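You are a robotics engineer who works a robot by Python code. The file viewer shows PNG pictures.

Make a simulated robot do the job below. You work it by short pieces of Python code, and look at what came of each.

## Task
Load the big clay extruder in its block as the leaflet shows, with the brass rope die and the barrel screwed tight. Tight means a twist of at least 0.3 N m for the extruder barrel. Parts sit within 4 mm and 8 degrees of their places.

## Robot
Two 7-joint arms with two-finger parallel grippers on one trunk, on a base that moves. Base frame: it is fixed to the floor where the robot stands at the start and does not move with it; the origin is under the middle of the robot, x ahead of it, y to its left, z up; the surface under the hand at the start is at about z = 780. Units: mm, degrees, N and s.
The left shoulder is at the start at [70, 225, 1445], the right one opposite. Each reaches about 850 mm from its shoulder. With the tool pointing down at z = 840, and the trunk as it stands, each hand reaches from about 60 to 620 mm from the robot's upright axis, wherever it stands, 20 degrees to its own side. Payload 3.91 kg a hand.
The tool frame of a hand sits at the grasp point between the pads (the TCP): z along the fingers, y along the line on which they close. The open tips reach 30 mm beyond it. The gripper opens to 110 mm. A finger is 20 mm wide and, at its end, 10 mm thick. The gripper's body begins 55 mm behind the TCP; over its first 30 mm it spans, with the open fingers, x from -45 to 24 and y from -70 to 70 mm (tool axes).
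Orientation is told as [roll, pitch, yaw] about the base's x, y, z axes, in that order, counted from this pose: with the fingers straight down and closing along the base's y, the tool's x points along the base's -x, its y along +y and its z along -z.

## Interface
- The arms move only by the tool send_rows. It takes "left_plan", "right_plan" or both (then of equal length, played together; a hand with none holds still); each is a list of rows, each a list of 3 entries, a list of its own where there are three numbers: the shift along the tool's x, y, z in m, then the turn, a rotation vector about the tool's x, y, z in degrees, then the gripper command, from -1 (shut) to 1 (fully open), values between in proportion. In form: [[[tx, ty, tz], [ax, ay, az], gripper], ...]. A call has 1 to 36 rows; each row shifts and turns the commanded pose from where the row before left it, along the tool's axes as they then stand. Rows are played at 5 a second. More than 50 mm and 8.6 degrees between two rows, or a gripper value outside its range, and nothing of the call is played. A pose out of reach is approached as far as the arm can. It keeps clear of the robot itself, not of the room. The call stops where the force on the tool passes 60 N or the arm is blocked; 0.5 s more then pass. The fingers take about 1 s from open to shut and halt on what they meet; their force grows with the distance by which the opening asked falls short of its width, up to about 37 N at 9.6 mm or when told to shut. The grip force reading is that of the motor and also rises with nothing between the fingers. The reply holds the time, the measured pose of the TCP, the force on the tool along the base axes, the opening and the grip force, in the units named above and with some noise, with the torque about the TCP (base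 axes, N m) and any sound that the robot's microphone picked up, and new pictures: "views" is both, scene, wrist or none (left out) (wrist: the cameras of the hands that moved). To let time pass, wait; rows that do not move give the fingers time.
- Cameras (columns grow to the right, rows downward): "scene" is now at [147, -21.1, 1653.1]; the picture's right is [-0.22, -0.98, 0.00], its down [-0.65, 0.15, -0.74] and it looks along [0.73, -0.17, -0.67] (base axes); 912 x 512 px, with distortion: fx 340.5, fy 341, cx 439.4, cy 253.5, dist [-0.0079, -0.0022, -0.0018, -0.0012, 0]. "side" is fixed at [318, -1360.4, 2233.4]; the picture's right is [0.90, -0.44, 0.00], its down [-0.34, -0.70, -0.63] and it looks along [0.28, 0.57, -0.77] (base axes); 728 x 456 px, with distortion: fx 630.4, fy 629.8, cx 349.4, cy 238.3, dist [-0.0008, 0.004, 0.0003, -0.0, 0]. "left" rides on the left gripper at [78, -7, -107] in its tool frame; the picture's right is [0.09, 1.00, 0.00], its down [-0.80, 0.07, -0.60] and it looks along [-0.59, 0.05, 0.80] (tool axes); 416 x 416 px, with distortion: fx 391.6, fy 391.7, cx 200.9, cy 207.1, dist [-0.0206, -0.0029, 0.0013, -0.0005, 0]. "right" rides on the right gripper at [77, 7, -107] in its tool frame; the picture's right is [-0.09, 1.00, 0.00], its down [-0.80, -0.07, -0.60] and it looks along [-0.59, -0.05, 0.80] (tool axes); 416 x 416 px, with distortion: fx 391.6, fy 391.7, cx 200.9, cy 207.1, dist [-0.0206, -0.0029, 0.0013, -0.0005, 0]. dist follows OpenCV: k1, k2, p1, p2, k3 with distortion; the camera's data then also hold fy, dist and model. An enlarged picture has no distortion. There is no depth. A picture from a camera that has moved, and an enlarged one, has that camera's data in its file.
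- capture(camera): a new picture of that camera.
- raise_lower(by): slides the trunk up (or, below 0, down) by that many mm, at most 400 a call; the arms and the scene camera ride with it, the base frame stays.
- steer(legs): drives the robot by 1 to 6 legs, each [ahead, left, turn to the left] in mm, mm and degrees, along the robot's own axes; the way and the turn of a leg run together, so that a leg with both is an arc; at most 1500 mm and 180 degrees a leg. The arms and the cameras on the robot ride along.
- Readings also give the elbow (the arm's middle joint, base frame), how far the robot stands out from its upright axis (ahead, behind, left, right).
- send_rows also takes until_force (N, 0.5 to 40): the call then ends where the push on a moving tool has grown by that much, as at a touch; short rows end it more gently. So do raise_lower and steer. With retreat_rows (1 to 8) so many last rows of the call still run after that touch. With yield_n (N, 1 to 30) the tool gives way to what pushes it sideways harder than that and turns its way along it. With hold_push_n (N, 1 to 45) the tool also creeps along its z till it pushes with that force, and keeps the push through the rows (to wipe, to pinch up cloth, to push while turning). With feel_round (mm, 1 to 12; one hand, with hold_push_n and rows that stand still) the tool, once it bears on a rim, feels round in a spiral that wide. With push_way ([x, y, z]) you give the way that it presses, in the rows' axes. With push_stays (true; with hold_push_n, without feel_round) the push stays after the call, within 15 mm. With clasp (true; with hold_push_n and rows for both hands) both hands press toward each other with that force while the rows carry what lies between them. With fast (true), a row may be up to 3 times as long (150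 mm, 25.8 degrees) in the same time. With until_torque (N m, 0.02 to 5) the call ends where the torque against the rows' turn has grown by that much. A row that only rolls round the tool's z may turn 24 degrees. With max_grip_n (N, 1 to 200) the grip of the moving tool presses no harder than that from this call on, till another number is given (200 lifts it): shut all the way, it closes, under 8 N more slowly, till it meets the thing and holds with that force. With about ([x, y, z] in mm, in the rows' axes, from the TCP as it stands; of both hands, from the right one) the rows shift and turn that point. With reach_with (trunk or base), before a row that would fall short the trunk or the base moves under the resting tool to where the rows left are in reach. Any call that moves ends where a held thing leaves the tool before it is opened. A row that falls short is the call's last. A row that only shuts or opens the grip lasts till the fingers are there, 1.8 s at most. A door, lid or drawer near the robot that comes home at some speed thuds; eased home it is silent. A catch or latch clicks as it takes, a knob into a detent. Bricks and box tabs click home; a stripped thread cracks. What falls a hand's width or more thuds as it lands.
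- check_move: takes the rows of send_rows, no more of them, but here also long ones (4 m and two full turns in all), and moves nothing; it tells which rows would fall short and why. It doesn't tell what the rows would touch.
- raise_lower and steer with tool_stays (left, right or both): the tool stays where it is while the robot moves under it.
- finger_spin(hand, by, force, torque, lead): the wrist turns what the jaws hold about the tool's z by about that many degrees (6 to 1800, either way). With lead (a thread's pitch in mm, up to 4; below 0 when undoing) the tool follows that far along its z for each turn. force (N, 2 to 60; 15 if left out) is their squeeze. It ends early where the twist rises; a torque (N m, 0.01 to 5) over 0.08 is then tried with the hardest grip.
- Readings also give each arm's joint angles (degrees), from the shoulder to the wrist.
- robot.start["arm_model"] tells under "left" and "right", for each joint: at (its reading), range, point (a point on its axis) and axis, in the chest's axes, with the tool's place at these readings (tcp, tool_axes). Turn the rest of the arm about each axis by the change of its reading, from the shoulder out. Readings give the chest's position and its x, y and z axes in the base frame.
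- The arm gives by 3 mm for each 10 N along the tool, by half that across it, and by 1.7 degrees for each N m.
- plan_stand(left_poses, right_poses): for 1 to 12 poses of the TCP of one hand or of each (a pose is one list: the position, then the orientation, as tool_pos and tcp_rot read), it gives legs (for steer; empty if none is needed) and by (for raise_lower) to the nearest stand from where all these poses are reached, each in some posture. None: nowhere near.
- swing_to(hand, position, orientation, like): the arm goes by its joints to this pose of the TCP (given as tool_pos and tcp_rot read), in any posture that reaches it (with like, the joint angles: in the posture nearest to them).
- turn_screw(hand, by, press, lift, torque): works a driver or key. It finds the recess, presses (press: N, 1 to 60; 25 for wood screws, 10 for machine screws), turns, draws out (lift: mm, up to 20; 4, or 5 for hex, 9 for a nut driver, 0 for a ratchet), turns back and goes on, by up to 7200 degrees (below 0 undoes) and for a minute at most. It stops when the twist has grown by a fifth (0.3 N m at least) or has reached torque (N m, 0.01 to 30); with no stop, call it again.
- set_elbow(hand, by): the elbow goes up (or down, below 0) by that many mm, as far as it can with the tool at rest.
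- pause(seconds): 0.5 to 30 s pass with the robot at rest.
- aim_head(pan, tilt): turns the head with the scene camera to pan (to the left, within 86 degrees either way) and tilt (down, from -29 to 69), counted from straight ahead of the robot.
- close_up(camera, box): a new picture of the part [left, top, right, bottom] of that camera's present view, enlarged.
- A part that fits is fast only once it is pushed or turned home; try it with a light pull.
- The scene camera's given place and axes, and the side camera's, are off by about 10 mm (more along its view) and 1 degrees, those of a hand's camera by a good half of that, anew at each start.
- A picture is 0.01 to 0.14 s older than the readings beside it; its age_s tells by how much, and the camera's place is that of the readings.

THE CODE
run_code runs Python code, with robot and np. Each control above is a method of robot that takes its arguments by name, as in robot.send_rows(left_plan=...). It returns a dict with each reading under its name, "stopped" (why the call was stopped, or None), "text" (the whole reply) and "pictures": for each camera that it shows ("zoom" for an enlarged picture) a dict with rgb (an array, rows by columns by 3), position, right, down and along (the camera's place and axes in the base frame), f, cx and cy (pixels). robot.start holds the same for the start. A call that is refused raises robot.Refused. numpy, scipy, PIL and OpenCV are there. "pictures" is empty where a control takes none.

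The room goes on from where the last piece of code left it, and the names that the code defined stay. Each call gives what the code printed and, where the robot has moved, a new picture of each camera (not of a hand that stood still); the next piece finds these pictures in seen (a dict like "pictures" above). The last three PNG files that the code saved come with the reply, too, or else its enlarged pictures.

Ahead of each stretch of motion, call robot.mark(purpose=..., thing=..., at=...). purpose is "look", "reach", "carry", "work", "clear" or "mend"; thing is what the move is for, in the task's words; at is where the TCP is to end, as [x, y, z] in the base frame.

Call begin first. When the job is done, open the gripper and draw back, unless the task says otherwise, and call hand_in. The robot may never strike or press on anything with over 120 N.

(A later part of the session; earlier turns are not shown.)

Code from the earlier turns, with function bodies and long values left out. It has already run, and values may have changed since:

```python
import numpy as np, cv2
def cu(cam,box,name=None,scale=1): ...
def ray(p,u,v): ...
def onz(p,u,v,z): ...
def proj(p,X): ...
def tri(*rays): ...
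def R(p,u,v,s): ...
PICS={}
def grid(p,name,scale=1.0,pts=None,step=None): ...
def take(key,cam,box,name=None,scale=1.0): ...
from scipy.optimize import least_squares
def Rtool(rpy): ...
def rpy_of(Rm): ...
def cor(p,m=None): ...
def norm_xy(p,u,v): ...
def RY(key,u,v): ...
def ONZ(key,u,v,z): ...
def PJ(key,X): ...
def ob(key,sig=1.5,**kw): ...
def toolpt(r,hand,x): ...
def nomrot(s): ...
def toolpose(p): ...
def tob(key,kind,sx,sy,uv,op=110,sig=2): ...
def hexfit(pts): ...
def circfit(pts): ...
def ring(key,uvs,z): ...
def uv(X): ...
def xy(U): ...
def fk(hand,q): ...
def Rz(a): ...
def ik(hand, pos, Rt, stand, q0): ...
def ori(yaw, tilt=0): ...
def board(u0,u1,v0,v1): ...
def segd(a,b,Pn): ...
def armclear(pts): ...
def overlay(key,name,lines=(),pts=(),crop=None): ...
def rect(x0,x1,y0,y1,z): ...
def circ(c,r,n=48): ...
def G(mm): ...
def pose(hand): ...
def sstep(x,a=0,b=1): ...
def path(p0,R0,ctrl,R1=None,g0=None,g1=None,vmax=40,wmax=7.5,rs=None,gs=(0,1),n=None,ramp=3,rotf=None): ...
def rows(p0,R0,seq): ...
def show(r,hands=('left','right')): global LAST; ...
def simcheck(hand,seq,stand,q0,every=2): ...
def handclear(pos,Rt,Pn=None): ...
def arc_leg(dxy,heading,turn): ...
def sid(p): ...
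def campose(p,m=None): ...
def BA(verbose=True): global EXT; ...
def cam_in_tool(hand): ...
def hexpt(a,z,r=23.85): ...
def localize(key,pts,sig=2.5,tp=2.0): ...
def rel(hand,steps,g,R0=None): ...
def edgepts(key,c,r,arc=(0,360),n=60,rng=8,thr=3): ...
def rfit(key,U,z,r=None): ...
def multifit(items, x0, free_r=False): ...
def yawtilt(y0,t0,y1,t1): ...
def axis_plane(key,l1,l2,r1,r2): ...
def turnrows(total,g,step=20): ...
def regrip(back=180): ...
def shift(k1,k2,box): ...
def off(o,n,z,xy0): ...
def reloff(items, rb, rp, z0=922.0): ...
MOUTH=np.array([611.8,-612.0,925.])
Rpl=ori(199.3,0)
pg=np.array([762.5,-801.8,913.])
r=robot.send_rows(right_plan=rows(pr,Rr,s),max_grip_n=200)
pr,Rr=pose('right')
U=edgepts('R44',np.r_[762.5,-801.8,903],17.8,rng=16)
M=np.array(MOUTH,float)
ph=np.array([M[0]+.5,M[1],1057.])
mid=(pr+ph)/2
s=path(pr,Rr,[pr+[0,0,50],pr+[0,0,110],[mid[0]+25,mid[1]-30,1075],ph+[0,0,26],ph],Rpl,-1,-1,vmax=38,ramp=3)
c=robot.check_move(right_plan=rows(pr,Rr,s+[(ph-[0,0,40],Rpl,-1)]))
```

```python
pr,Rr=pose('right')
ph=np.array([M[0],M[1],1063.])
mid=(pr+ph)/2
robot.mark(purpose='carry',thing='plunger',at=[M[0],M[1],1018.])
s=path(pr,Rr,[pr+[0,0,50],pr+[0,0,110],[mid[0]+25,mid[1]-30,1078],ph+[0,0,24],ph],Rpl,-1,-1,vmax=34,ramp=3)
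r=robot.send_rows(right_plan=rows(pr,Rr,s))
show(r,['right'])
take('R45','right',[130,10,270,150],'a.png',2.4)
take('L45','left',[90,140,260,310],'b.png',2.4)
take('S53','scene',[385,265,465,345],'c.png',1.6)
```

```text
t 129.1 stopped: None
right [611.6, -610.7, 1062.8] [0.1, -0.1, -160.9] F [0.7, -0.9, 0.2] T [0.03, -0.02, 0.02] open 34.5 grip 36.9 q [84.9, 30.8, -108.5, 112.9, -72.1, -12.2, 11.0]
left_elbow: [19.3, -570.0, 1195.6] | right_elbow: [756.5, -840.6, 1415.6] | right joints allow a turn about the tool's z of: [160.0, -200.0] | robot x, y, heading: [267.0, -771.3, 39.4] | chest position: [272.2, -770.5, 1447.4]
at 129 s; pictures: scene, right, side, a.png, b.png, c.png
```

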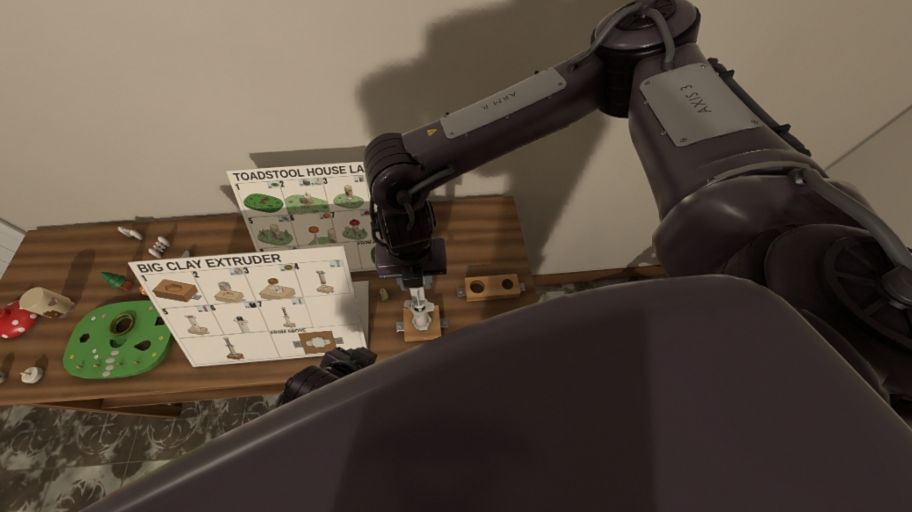

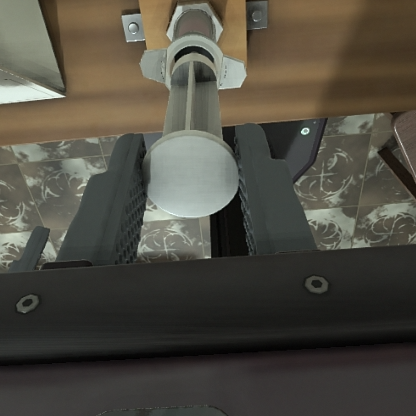

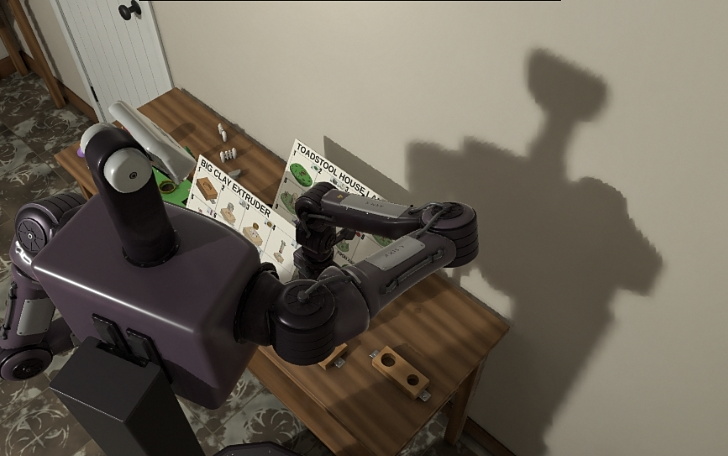

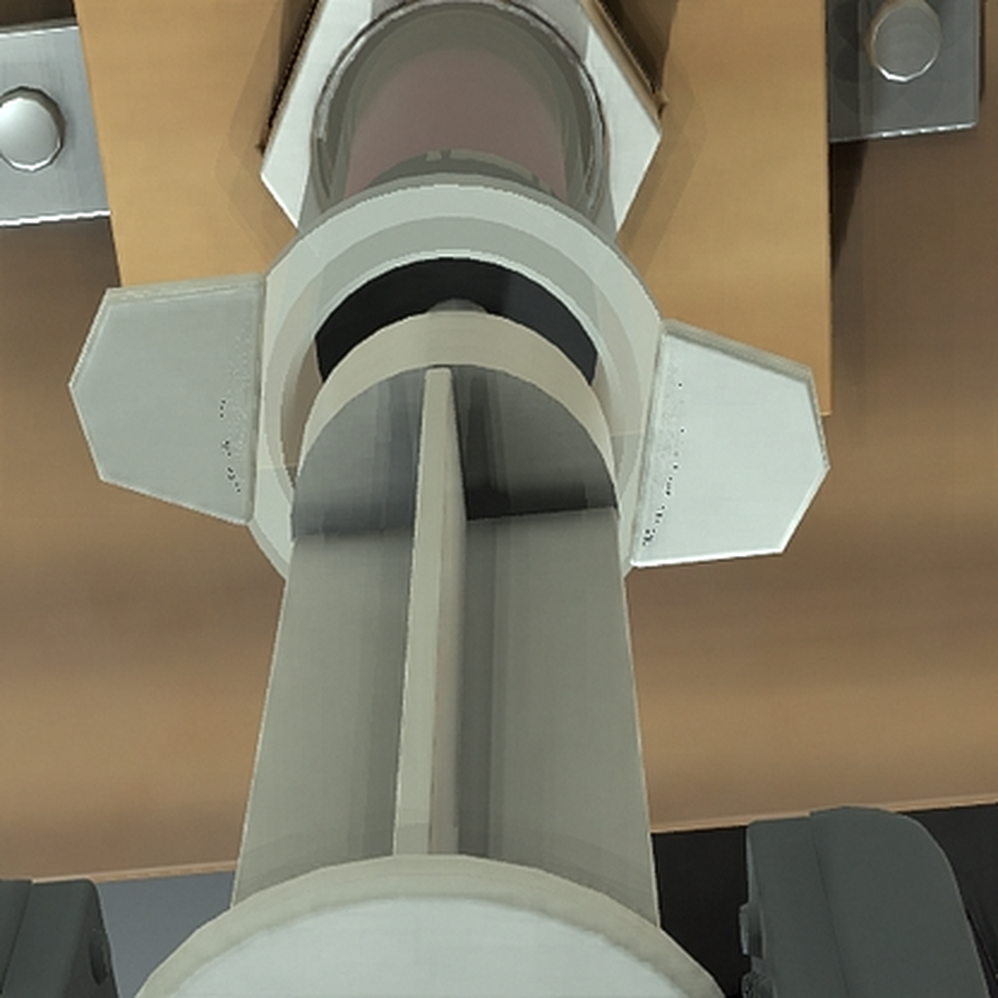

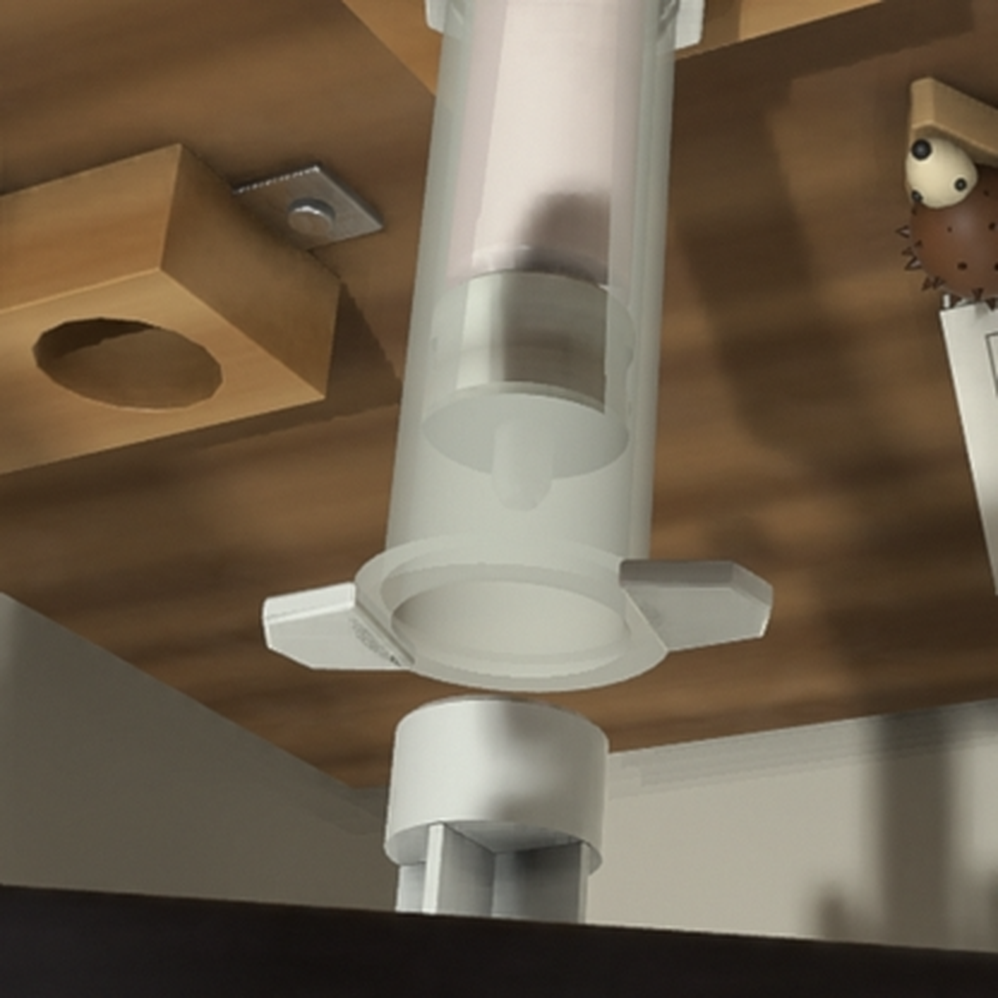

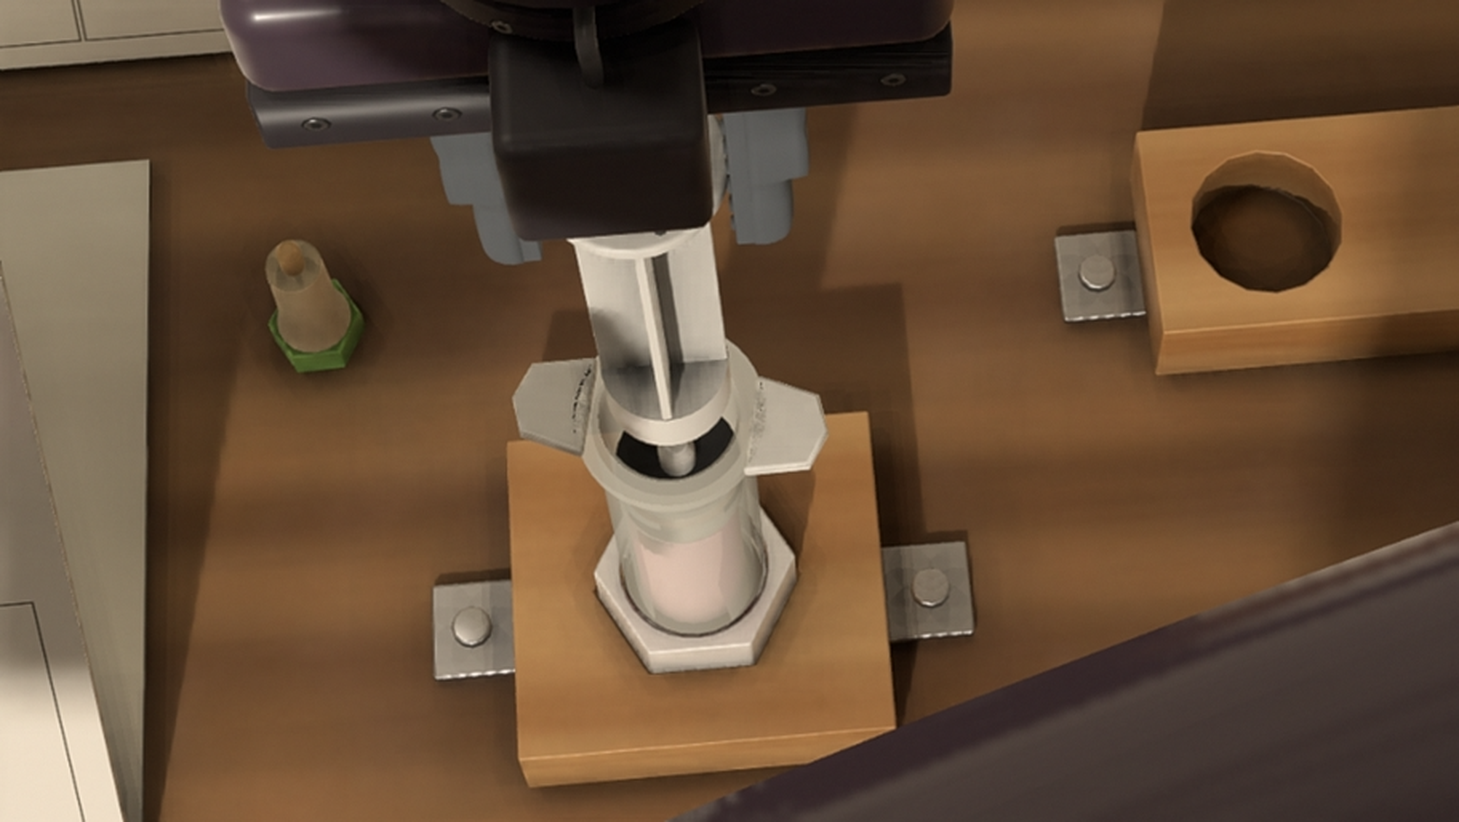

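```python
take('R46','right',[155,25,235,105],'a.png',2.4)
take('L46','left',[135,215,220,300],'b.png',2.4)
```

```text
at 129 s; pictures: a.png, b.png
```

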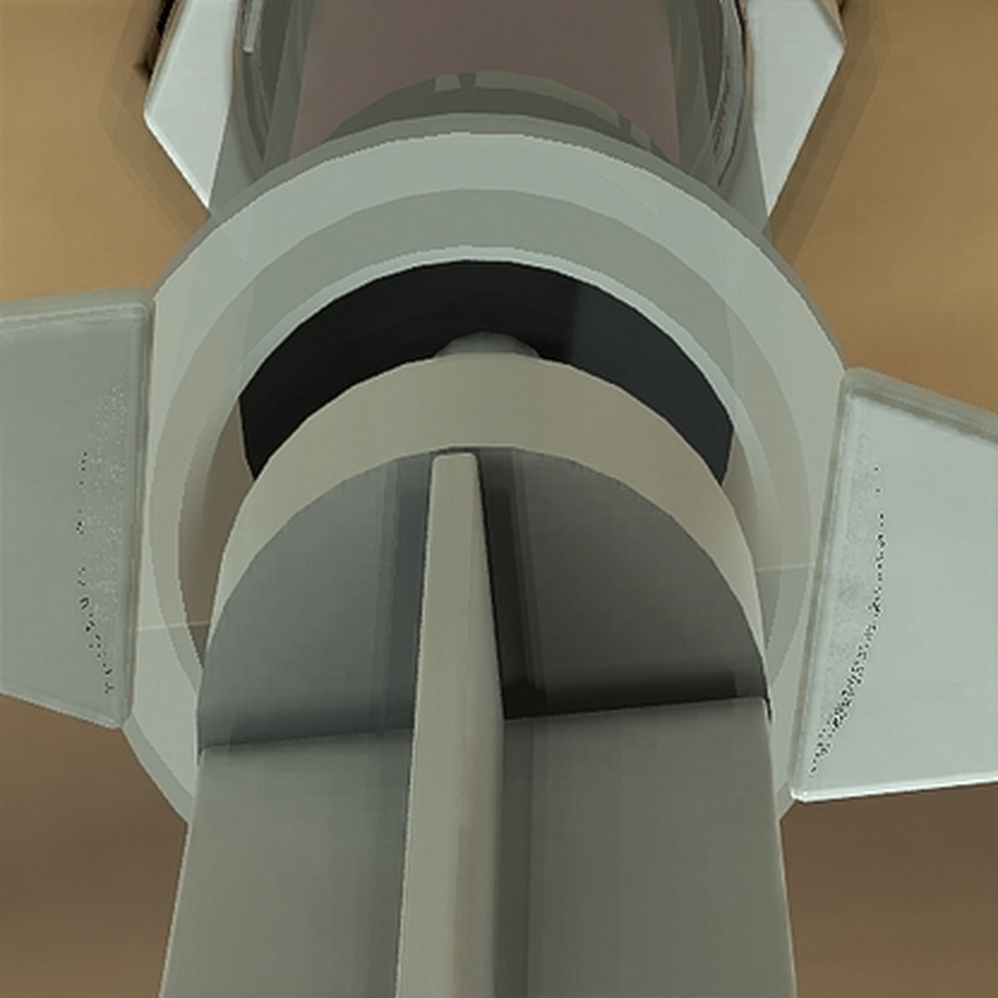

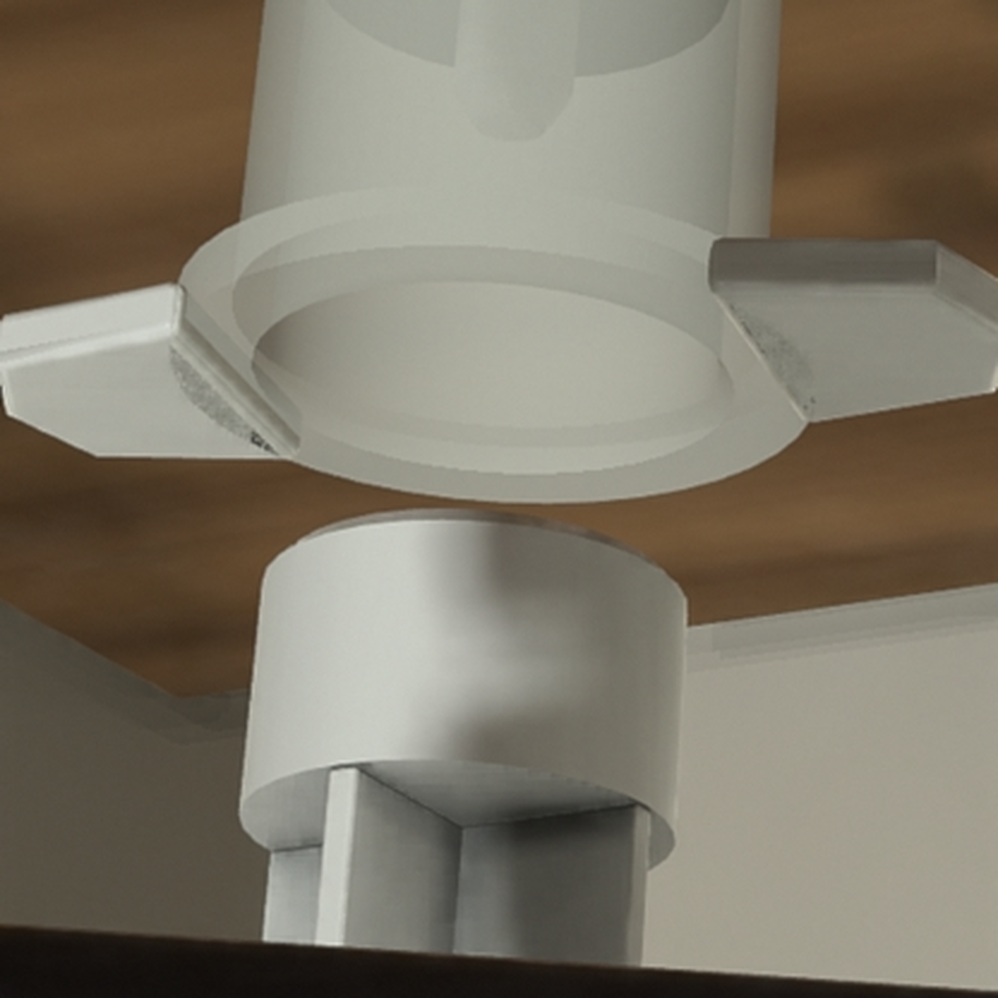

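```python
Rch=[(160,440),(178,380),(215,315),(270,258),(340,215),(410,195),(480,189),(550,198),(620,225),(690,272),(745,335),(785,410),(806,490),(810,560),(152,570),(160,630)]
print('R chamfer top',rfit('R46',np.array(Rch),925))
Rfl=[(190,255),(250,205),(330,160),(410,138),(480,133),(560,142),(650,172),(730,228),(800,305),(160,785),(130,740)]
print('R flange',rfit('R46',np.array(Rfl),925))
Rft=[(203,680),(215,625),(250,560),(300,510),(360,472),(420,452),(480,447),(540,455),(610,480),(680,535),(730,595),(760,660),(197,730)]
Lft=[(240,815),(255,793),(290,777),(340,765),(400,759),(470,760),(540,770),(600,787),(650,808),(677,835),(665,858),(255,838)]
for z in (950,952,954,956,958): print(z,rfit('R46',np.array(Rft),z),rfit('L46',np.array(Lft),z))
Lfl=[(300,462),(380,487),(460,498),(540,503),(620,498),(700,483),(770,457),(805,425)]
Lch=[(400,461),(460,470),(520,473),(580,471),(640,461),(700,441),(300,420)]
Lin=[(255,350),(280,318),(330,296),(400,283),(480,282),(560,292),(630,313),(690,345),(730,385)]
for nme,U in (('Lfl',Lfl),('Lch',Lch),('Lin',Lin),('Lch+Lin',Lch+Lin)): print(nme,rfit('L46',np.array(U),925))
```

```text
R chamfer top (array([ 611.44, -611.81]), np.float64(33.06147450614982), 0.06319559865035806, 16)
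R flange (array([ 610.48, -612.1 ]), np.float64(40.08152506866239), 0.03540497789949626, 11)
950 (array([ 610.2 , -612.57]), np.float64(26.118336762241988), 0.037098773804729035, 13) (array([ 623.23, -615.35]), np.float64(27.203898491739544), 0.12561384190796065, 12)
952 (array([ 610.88, -612.43]), np.float64(25.88139532049985), 0.03681999856846474, 13) (array([ 616.97, -613.85]), np.float64(26.580376199868624), 0.12254357107046321, 12)
954 (array([ 611.56, -612.29]), np.float64(25.644447000312244), 0.036539758431457514, 13) (array([ 610.71, -612.35]), np.float64(25.95687121040531), 0.11910994011224485, 12)
956 (array([ 612.24, -612.14]), np.float64(25.407491381775802), 0.0362579904224507, 13) (array([ 604.46, -610.86]), np.float64(25.333385386408803), 0.11571045689856518, 12)
958 (array([ 612.91, -612.  ]), np.float64(25.17052809744984), 0.03597464284725049, 13) (array([ 598.2 , -609.36]), np.float64(24.709918884956565), 0.11234118457058884, 12)
Lfl (array([ 611.26, -612.38]), np.float64(40.02706514485814), 0.09655097706765936, 8)
Lch (array([ 611.08, -612.35]), np.float64(30.072793705798876), 0.10494895660570691, 7)
Lin (array([ 609.95, -612.84]), np.float64(28.8565167186322), 0.022670543302707458, 9)
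Lch+Lin (array([ 610.89, -612.73]), np.float64(30.48407329998574), 0.10772644302779621, 16)
at 129 s; pictures: none, as the robot has not moved
```

```python
def reloff2(items,rb,rp,z0=925.,h0=29):
    cs=[rfit(k,np.array(b),z0,rb)[0] for k,b,_ in items]
    def f(x):
        out=[]
        for (k,_,U),c in zip(items,cs):
            X=np.array([ONZ(k,*u,z0+x[2]) for u in U]); out+=list(np.linalg.norm(X[:,:2]-c-x[:2],axis=1)-x[3])
        return np.array(out)
    s=least_squares(f,[0,0,h0,rp],loss='cauchy',f_scale=.3); print(cs,np.abs(s.fun).mean()); return s.x
x=reloff2([('R46',Rfl,Rft),('L46',Lfl,Lft)],20.,12.9); print(x)
# foot's lower edge in left view
Lfb=[(264,578),(285,553),(330,533),(390,521),(460,519),(530,526),(600,545),(660,572),(686,602)]
for z in (938,939,940,941): print(z,rfit('L46',np.array(Lfb),z))
Rfb=[(235,520),(265,470),(310,420),(360,383),(430,358),(490,353),(560,364),(620,392),(680,437),(725,495),(752,560)]
for z in (938,939,940,941): print(z,rfit('R46',np.array(Rfb),z))
print(reloff2([('R46',Rfl,Rfb),('L46',Lfl,Lfb)],20.,12.9,h0=15))
pr,Rr=toolpose(PICS['R46']); print(pr,rpy_of(Rr))
take('R47','right',[120,100,270,250],'a.png',2.4)
U=edgepts('R47',np.r_[pr[:2],pr[2]-10],18,rng=20); print([(z,rfit('R47',U,z)) for z in (pr[2]-11,pr[2]-10,pr[2]-9)])
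# piston stud in left view
print(ring('L45',[(426,435),(460,402),(520,393),(580,402),(628,435),(600,468),(460,462)],893))
```

```text
[array([ 610.51, -612.06]), array([ 611.28, -612.38])] 0.10524142518259481
[ 0.76 -0.31 28.56 12.97]
938 (array([ 614.18, -613.29]), np.float64(26.121655329427455), 0.10155183953419922, 9)
939 (array([ 611.52, -612.65]), np.float64(25.857094161964692), 0.1014291032094281, 9)
940 (array([ 608.86, -612.01]), np.float64(25.592587602535538), 0.10129236373283135, 9)
941 (array([ 606.2 , -611.37]), np.float64(25.328136905306195), 0.1011409816580926, 9)
938 (array([ 611.01, -612.59]), np.float64(26.082630772423272), 0.052009262219057106, 11)
939 (array([ 611.32, -612.52]), np.float64(25.97013553410755), 0.05175563149355078, 11)
940 (array([ 611.64, -612.45]), np.float64(25.857640765703813), 0.051502314726562304, 11)
941 (array([ 611.96, -612.39]), np.float64(25.74514646312231), 0.05124931181134684, 11)
[array([ 610.51, -612.06]), array([ 611.28, -612.38])] 0.08745060425539916
[ 0.82 -0.45 13.79 12.94]
[ 612.13 -611.85 1062.35] [   0.07   -0.19 -160.73]
[(np.float64(1051.345731045528), (array([ 611.7, -612.1]), np.float64(36.46699248940363), 0.14553396305491084, 56)), (np.float64(1052.345731045528), (array([ 612.31, -611.97]), np.float64(36.158272632325115), 0.14477442635644167, 56)), (np.float64(1053.345731045528), (array([ 612.93, -611.84]), np.float64(35.84955636861225), 0.14398124608202245, 56))]
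(array([ 619.07, -614.31]), np.float64(26.16230546856268))
at 129 s; pictures: a.png
```

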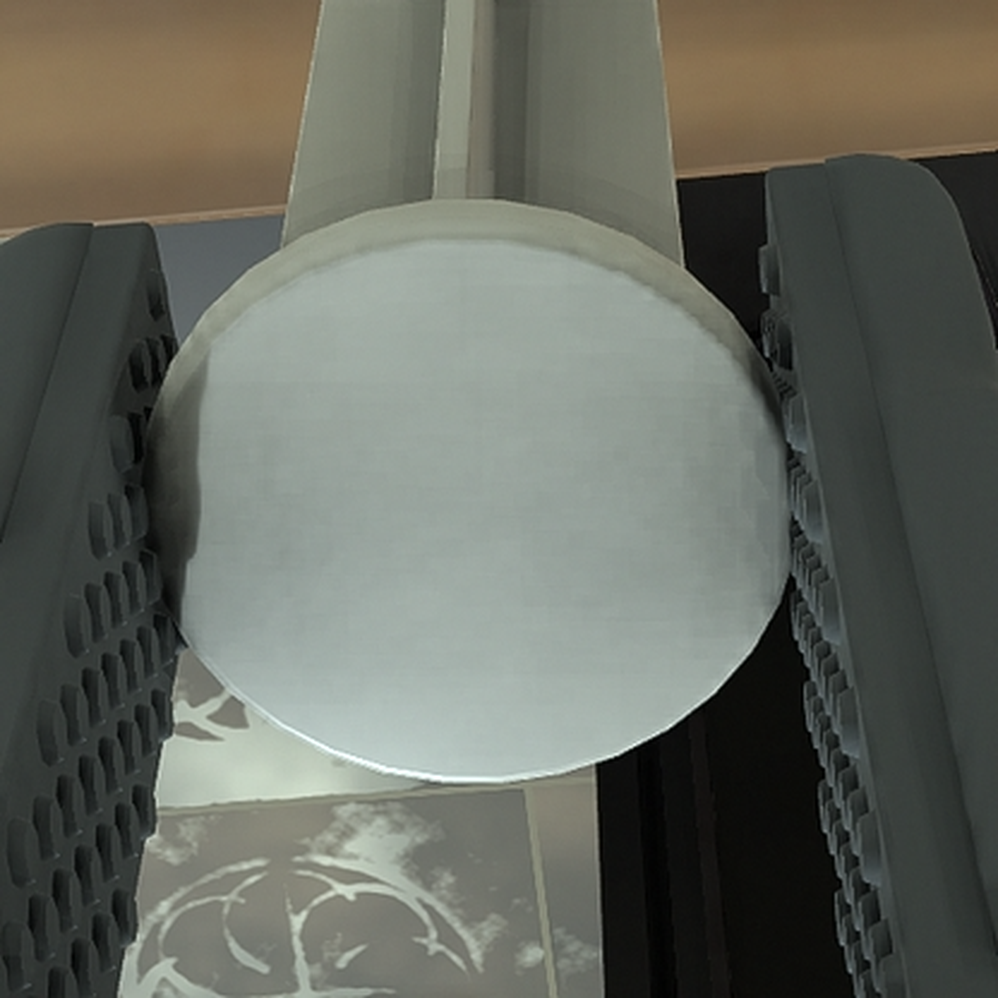

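```python
take('L47','left',[140,170,220,250],'a.png',2.4)
cL=np.array([611.28,-612.38])
overlay('L47','b.png',[circ([*cL,z],13.5) for z in (877,893,897)]+[circ([*cL,z],3.9) for z in (903,907)])
```

```text
at 129 s; pictures: a.png, b.png
```

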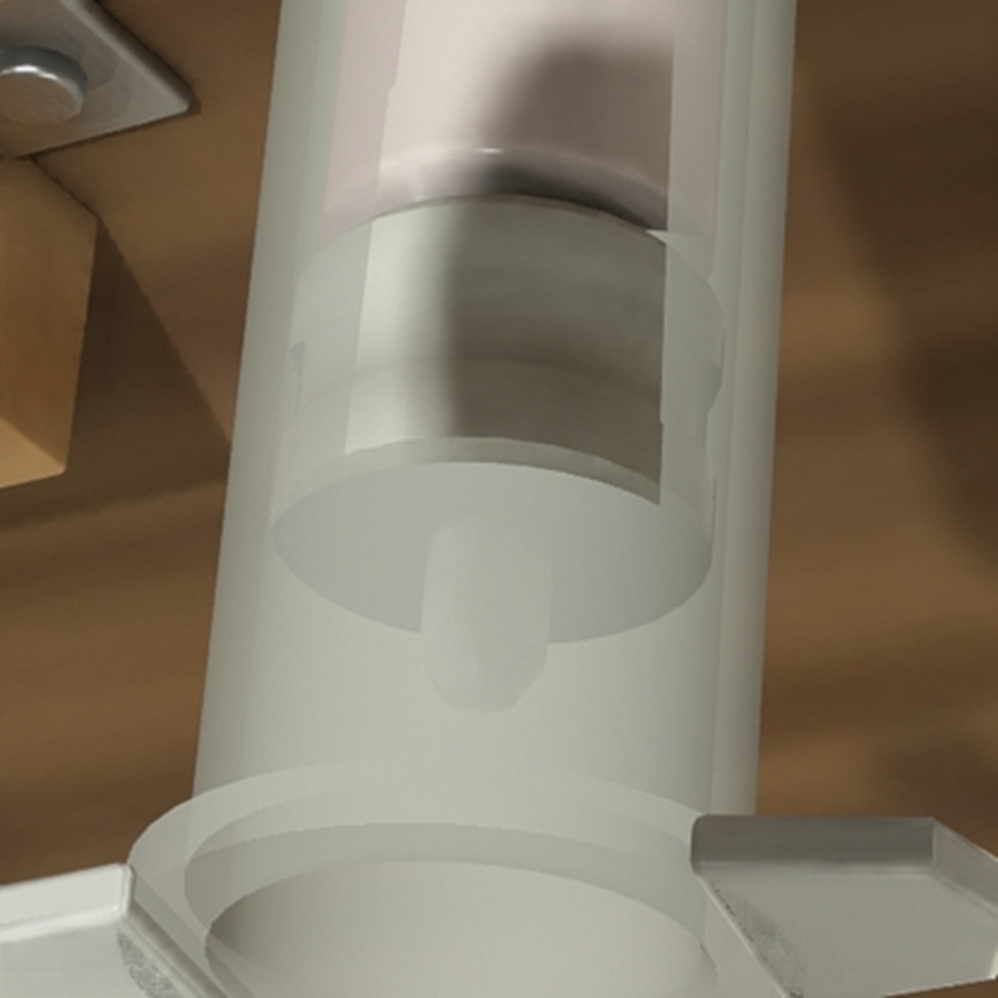

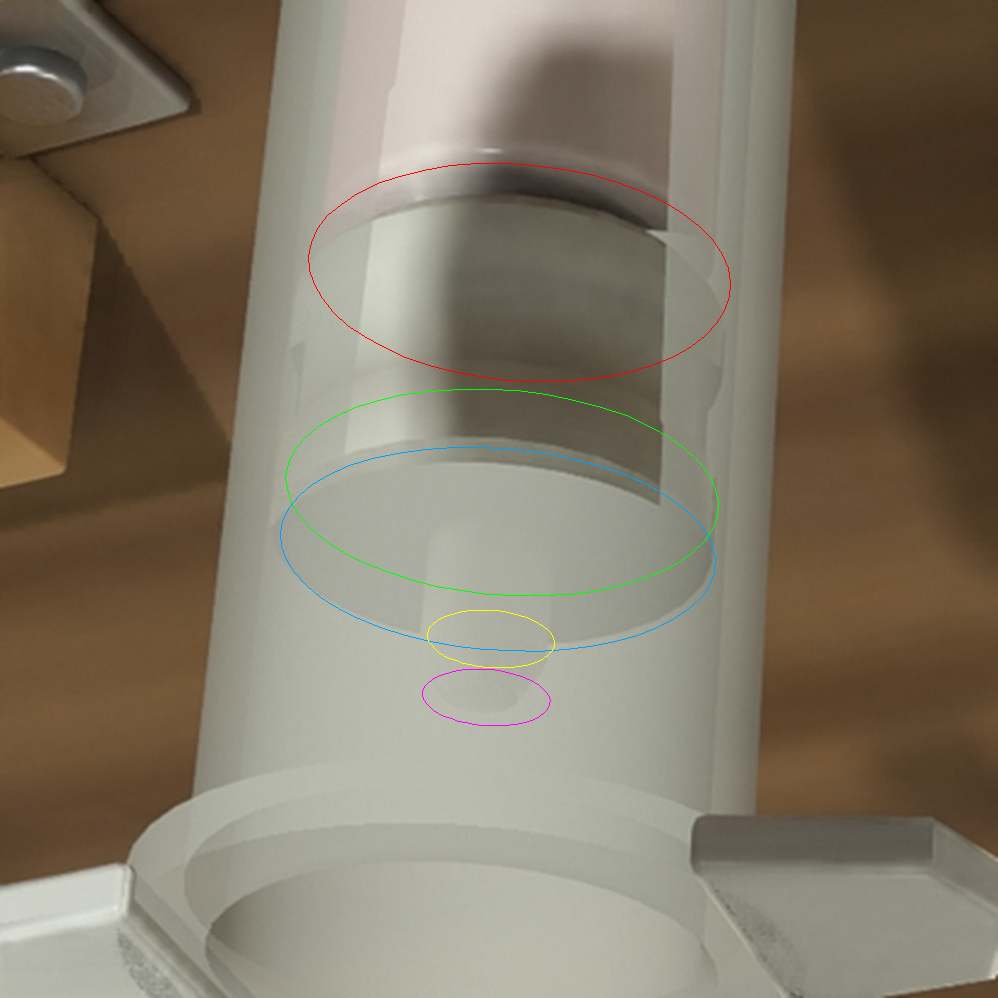

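```python
ks=[k for k in PICS if k.startswith('L')]; print(ks)
for k in ks[-8:]: print(k,np.round(PICS[k]['position'],1),PICS[k]['f'],PICS[k]['scale'])
k=[k for k in ks if k not in('L45','L46','L47')][-1]
overlay(k,'a.png',[circ([*cL,z],13.5) for z in (877,893,897)]+[circ([*cL,z],3.9) for z in (903,907)]+[circ([*cL,925],20)])
print([k for k in PICS if k.startswith('R')][-14:])
```

```text
['L0', 'La', 'L2', 'L3', 'L4', 'L5', 'L6', 'L7', 'L8', 'L8b', 'L9', 'L11', 'L12', 'L13', 'L17', 'L18', 'L19', 'L20', 'L21', 'L22', 'L24', 'L25', 'L26', 'L27', 'L29', 'L32', 'L33', 'L34', 'L37', 'L38', 'L39', 'L40', 'L45', 'L46', 'L47']
L34 [ 342.3 -553.2 1043.5] 772.6 2.4
L37 [ 342.4 -552.9 1043.8] 1415.5 2.4
L38 [ 342.2 -552.8 1043.7] 1415.5 2.4
L39 [ 342.2 -552.8 1043.7] 1415.5 2.4
L40 [ 342.2 -552.8 1043.7] 854.6 2.4
L45 [ 341.4 -551.3 1043.2] 956.2 2.4
L46 [ 341.4 -551.3 1043.2] 1915.2 2.4
L47 [ 341.4 -551.3 1043.2] 2035.3 2.4
['R34', 'R34b', 'R35', 'R36', 'R37', 'R38', 'R39', 'R41', 'R42', 'R43', 'R44', 'R45', 'R46', 'R47']
at 129 s; pictures: a.png
```

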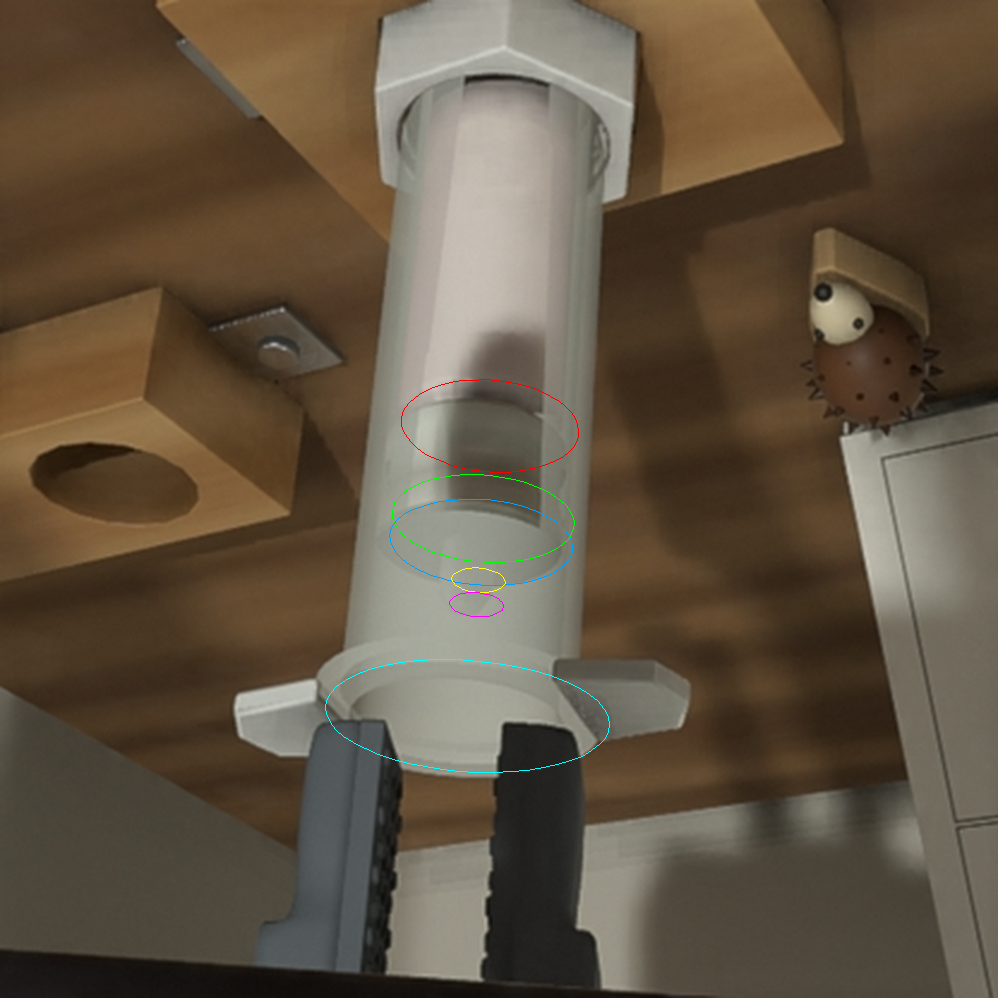

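```python
robot.mark(purpose='carry',thing='plunger',at=[611.4,-611.6,1022.])
st=[[-.4,.2,-3],[-.3,.15,-5],[0,0,-5],[0,0,-5],[0,0,-5],[0,0,-4],[0,0,-2.5],[0,0,-2]]+[[0,0,-1.5]]*8
r=robot.send_rows(right_plan=rel('right',st,-1),until_force=5)
show(r,['right'])
take('L48','left',[140,170,220,250],'a.png',2.4)
take('R48','right',[130,10,270,150],'b.png',2.4)
print(toolpose(PICS['R48'])[0])
```

```text
t 132.9 stopped: stopped in row 16 (right hand): the force on the tool changed by as much as was asked; the commanded pose now lies on the row's line, as far along as the tool got
right [612.0, -612.4, 1023.3] [0.0, -0.1, -160.9] F [-0.1, 0.1, -1.0] T [0.02, 0.01, 0.02] open 34.5 grip 37.0 q [80.4, 29.6, -111.0, 108.4, -67.8, -16.0, 7.3]
left_elbow: [19.3, -570.0, 1195.6] | right_elbow: [754.1, -837.4, 1394.4] | right joints allow a turn about the tool's z of: [170.0, -190.0] | robot x, y, heading: [267.0, -771.3, 39.4] | chest position: [272.3, -770.2, 1447.3] | heard: snap | stopped in row 16 (right hand): the force on the tool changed by as much as was asked; the commanded pose now lies on the row's line, as far along as the tool got
[ 610.84 -611.17 1023.46]
at 133 s; pictures: scene, right, side, a.png, b.png
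```

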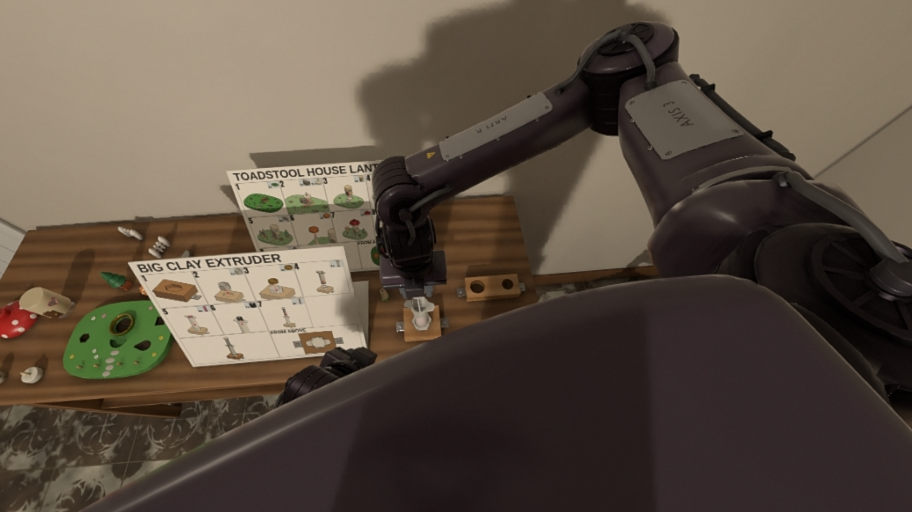

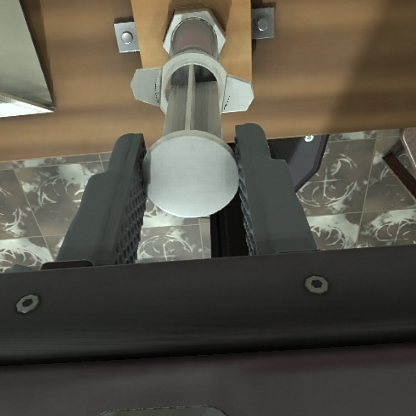

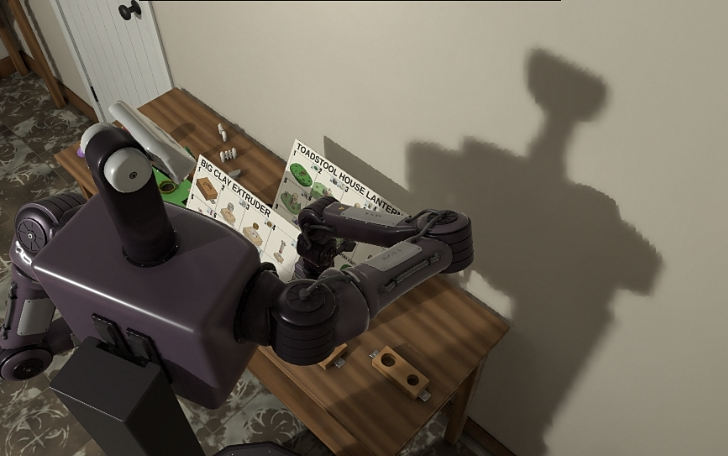

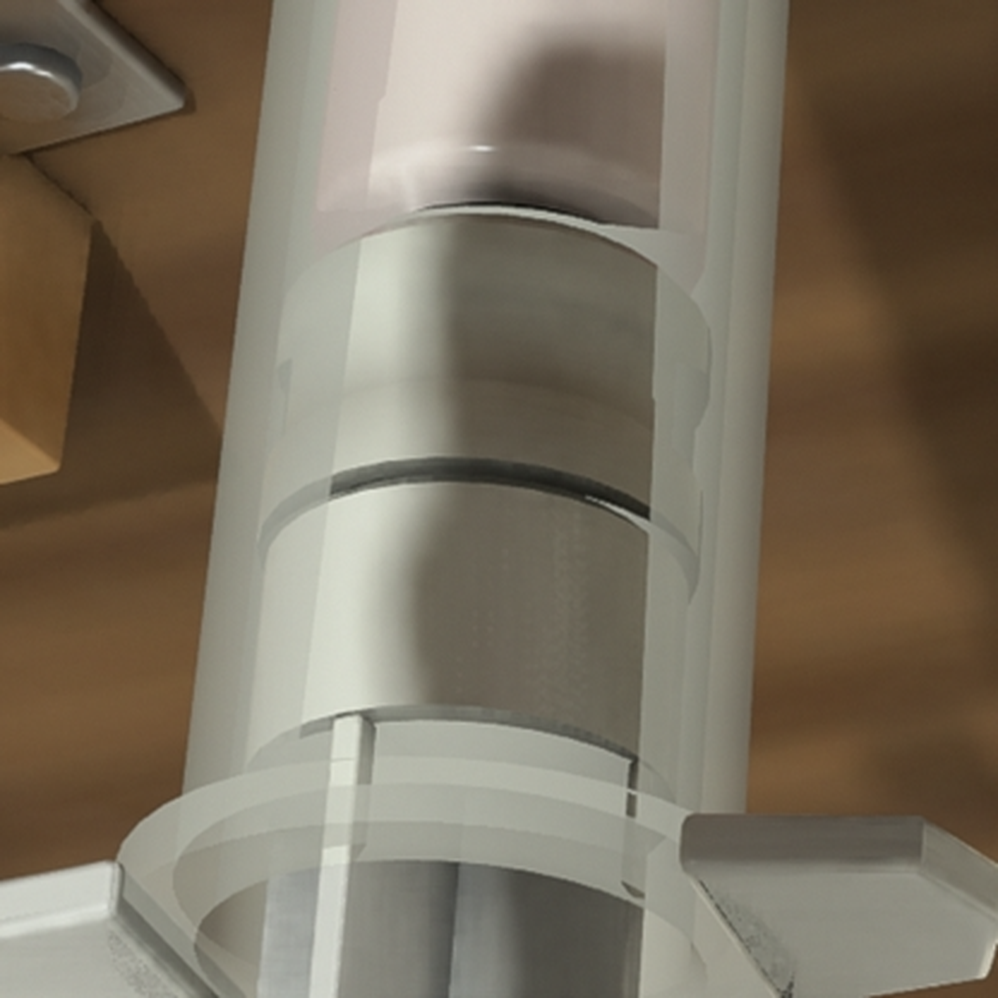

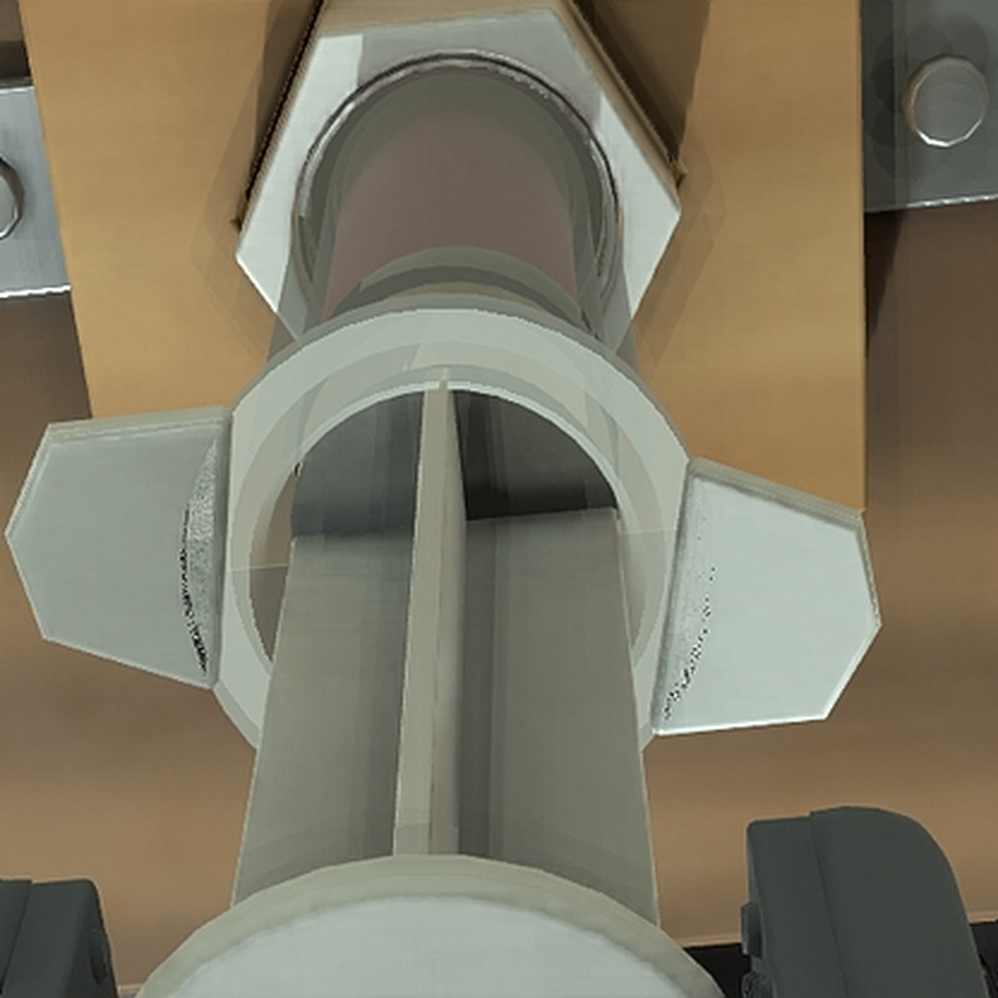

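```python
robot.mark(purpose='work',thing='plunger',at=[611.4,-611.6,1021.5])
r=robot.send_rows(right_plan=rel('right',[[0,0,-1.0]]*8,-1),until_force=9)
show(r,['right'])
take('L49','left',[140,170,220,250],'a.png',2.4)
take('L50','left',[90,100,290,300],'b.png',2.4)
print(pose('right')[0])
```

```text
t 135.2 stopped: stopped in row 8 (right hand): the force on the tool changed by as much as was asked; the commanded pose now lies on the row's line, as far along as the tool got
right [611.8, -611.6, 1022.2] [0.0, -0.1, -160.9] F [0.0, -0.3, 0.0] T [0.02, 0.0, -0.01] open 34.5 grip 37.1 q [80.2, 29.6, -110.9, 108.3, -67.8, -16.1, 7.3]
left_elbow: [19.3, -570.0, 1195.6] | right_elbow: [754.0, -833.7, 1394.4] | right joints allow a turn about the tool's z of: [170.0, -190.0] | robot x, y, heading: [267.0, -771.3, 39.4] | chest position: [272.4, -770.2, 1447.3] | stopped in row 8 (right hand): the force on the tool changed by as much as was asked; the commanded pose now lies on the row's line, as far along as the tool got
[ 611.38 -612.2  1023.47]
at 135 s; pictures: scene, side, a.png, b.png
```

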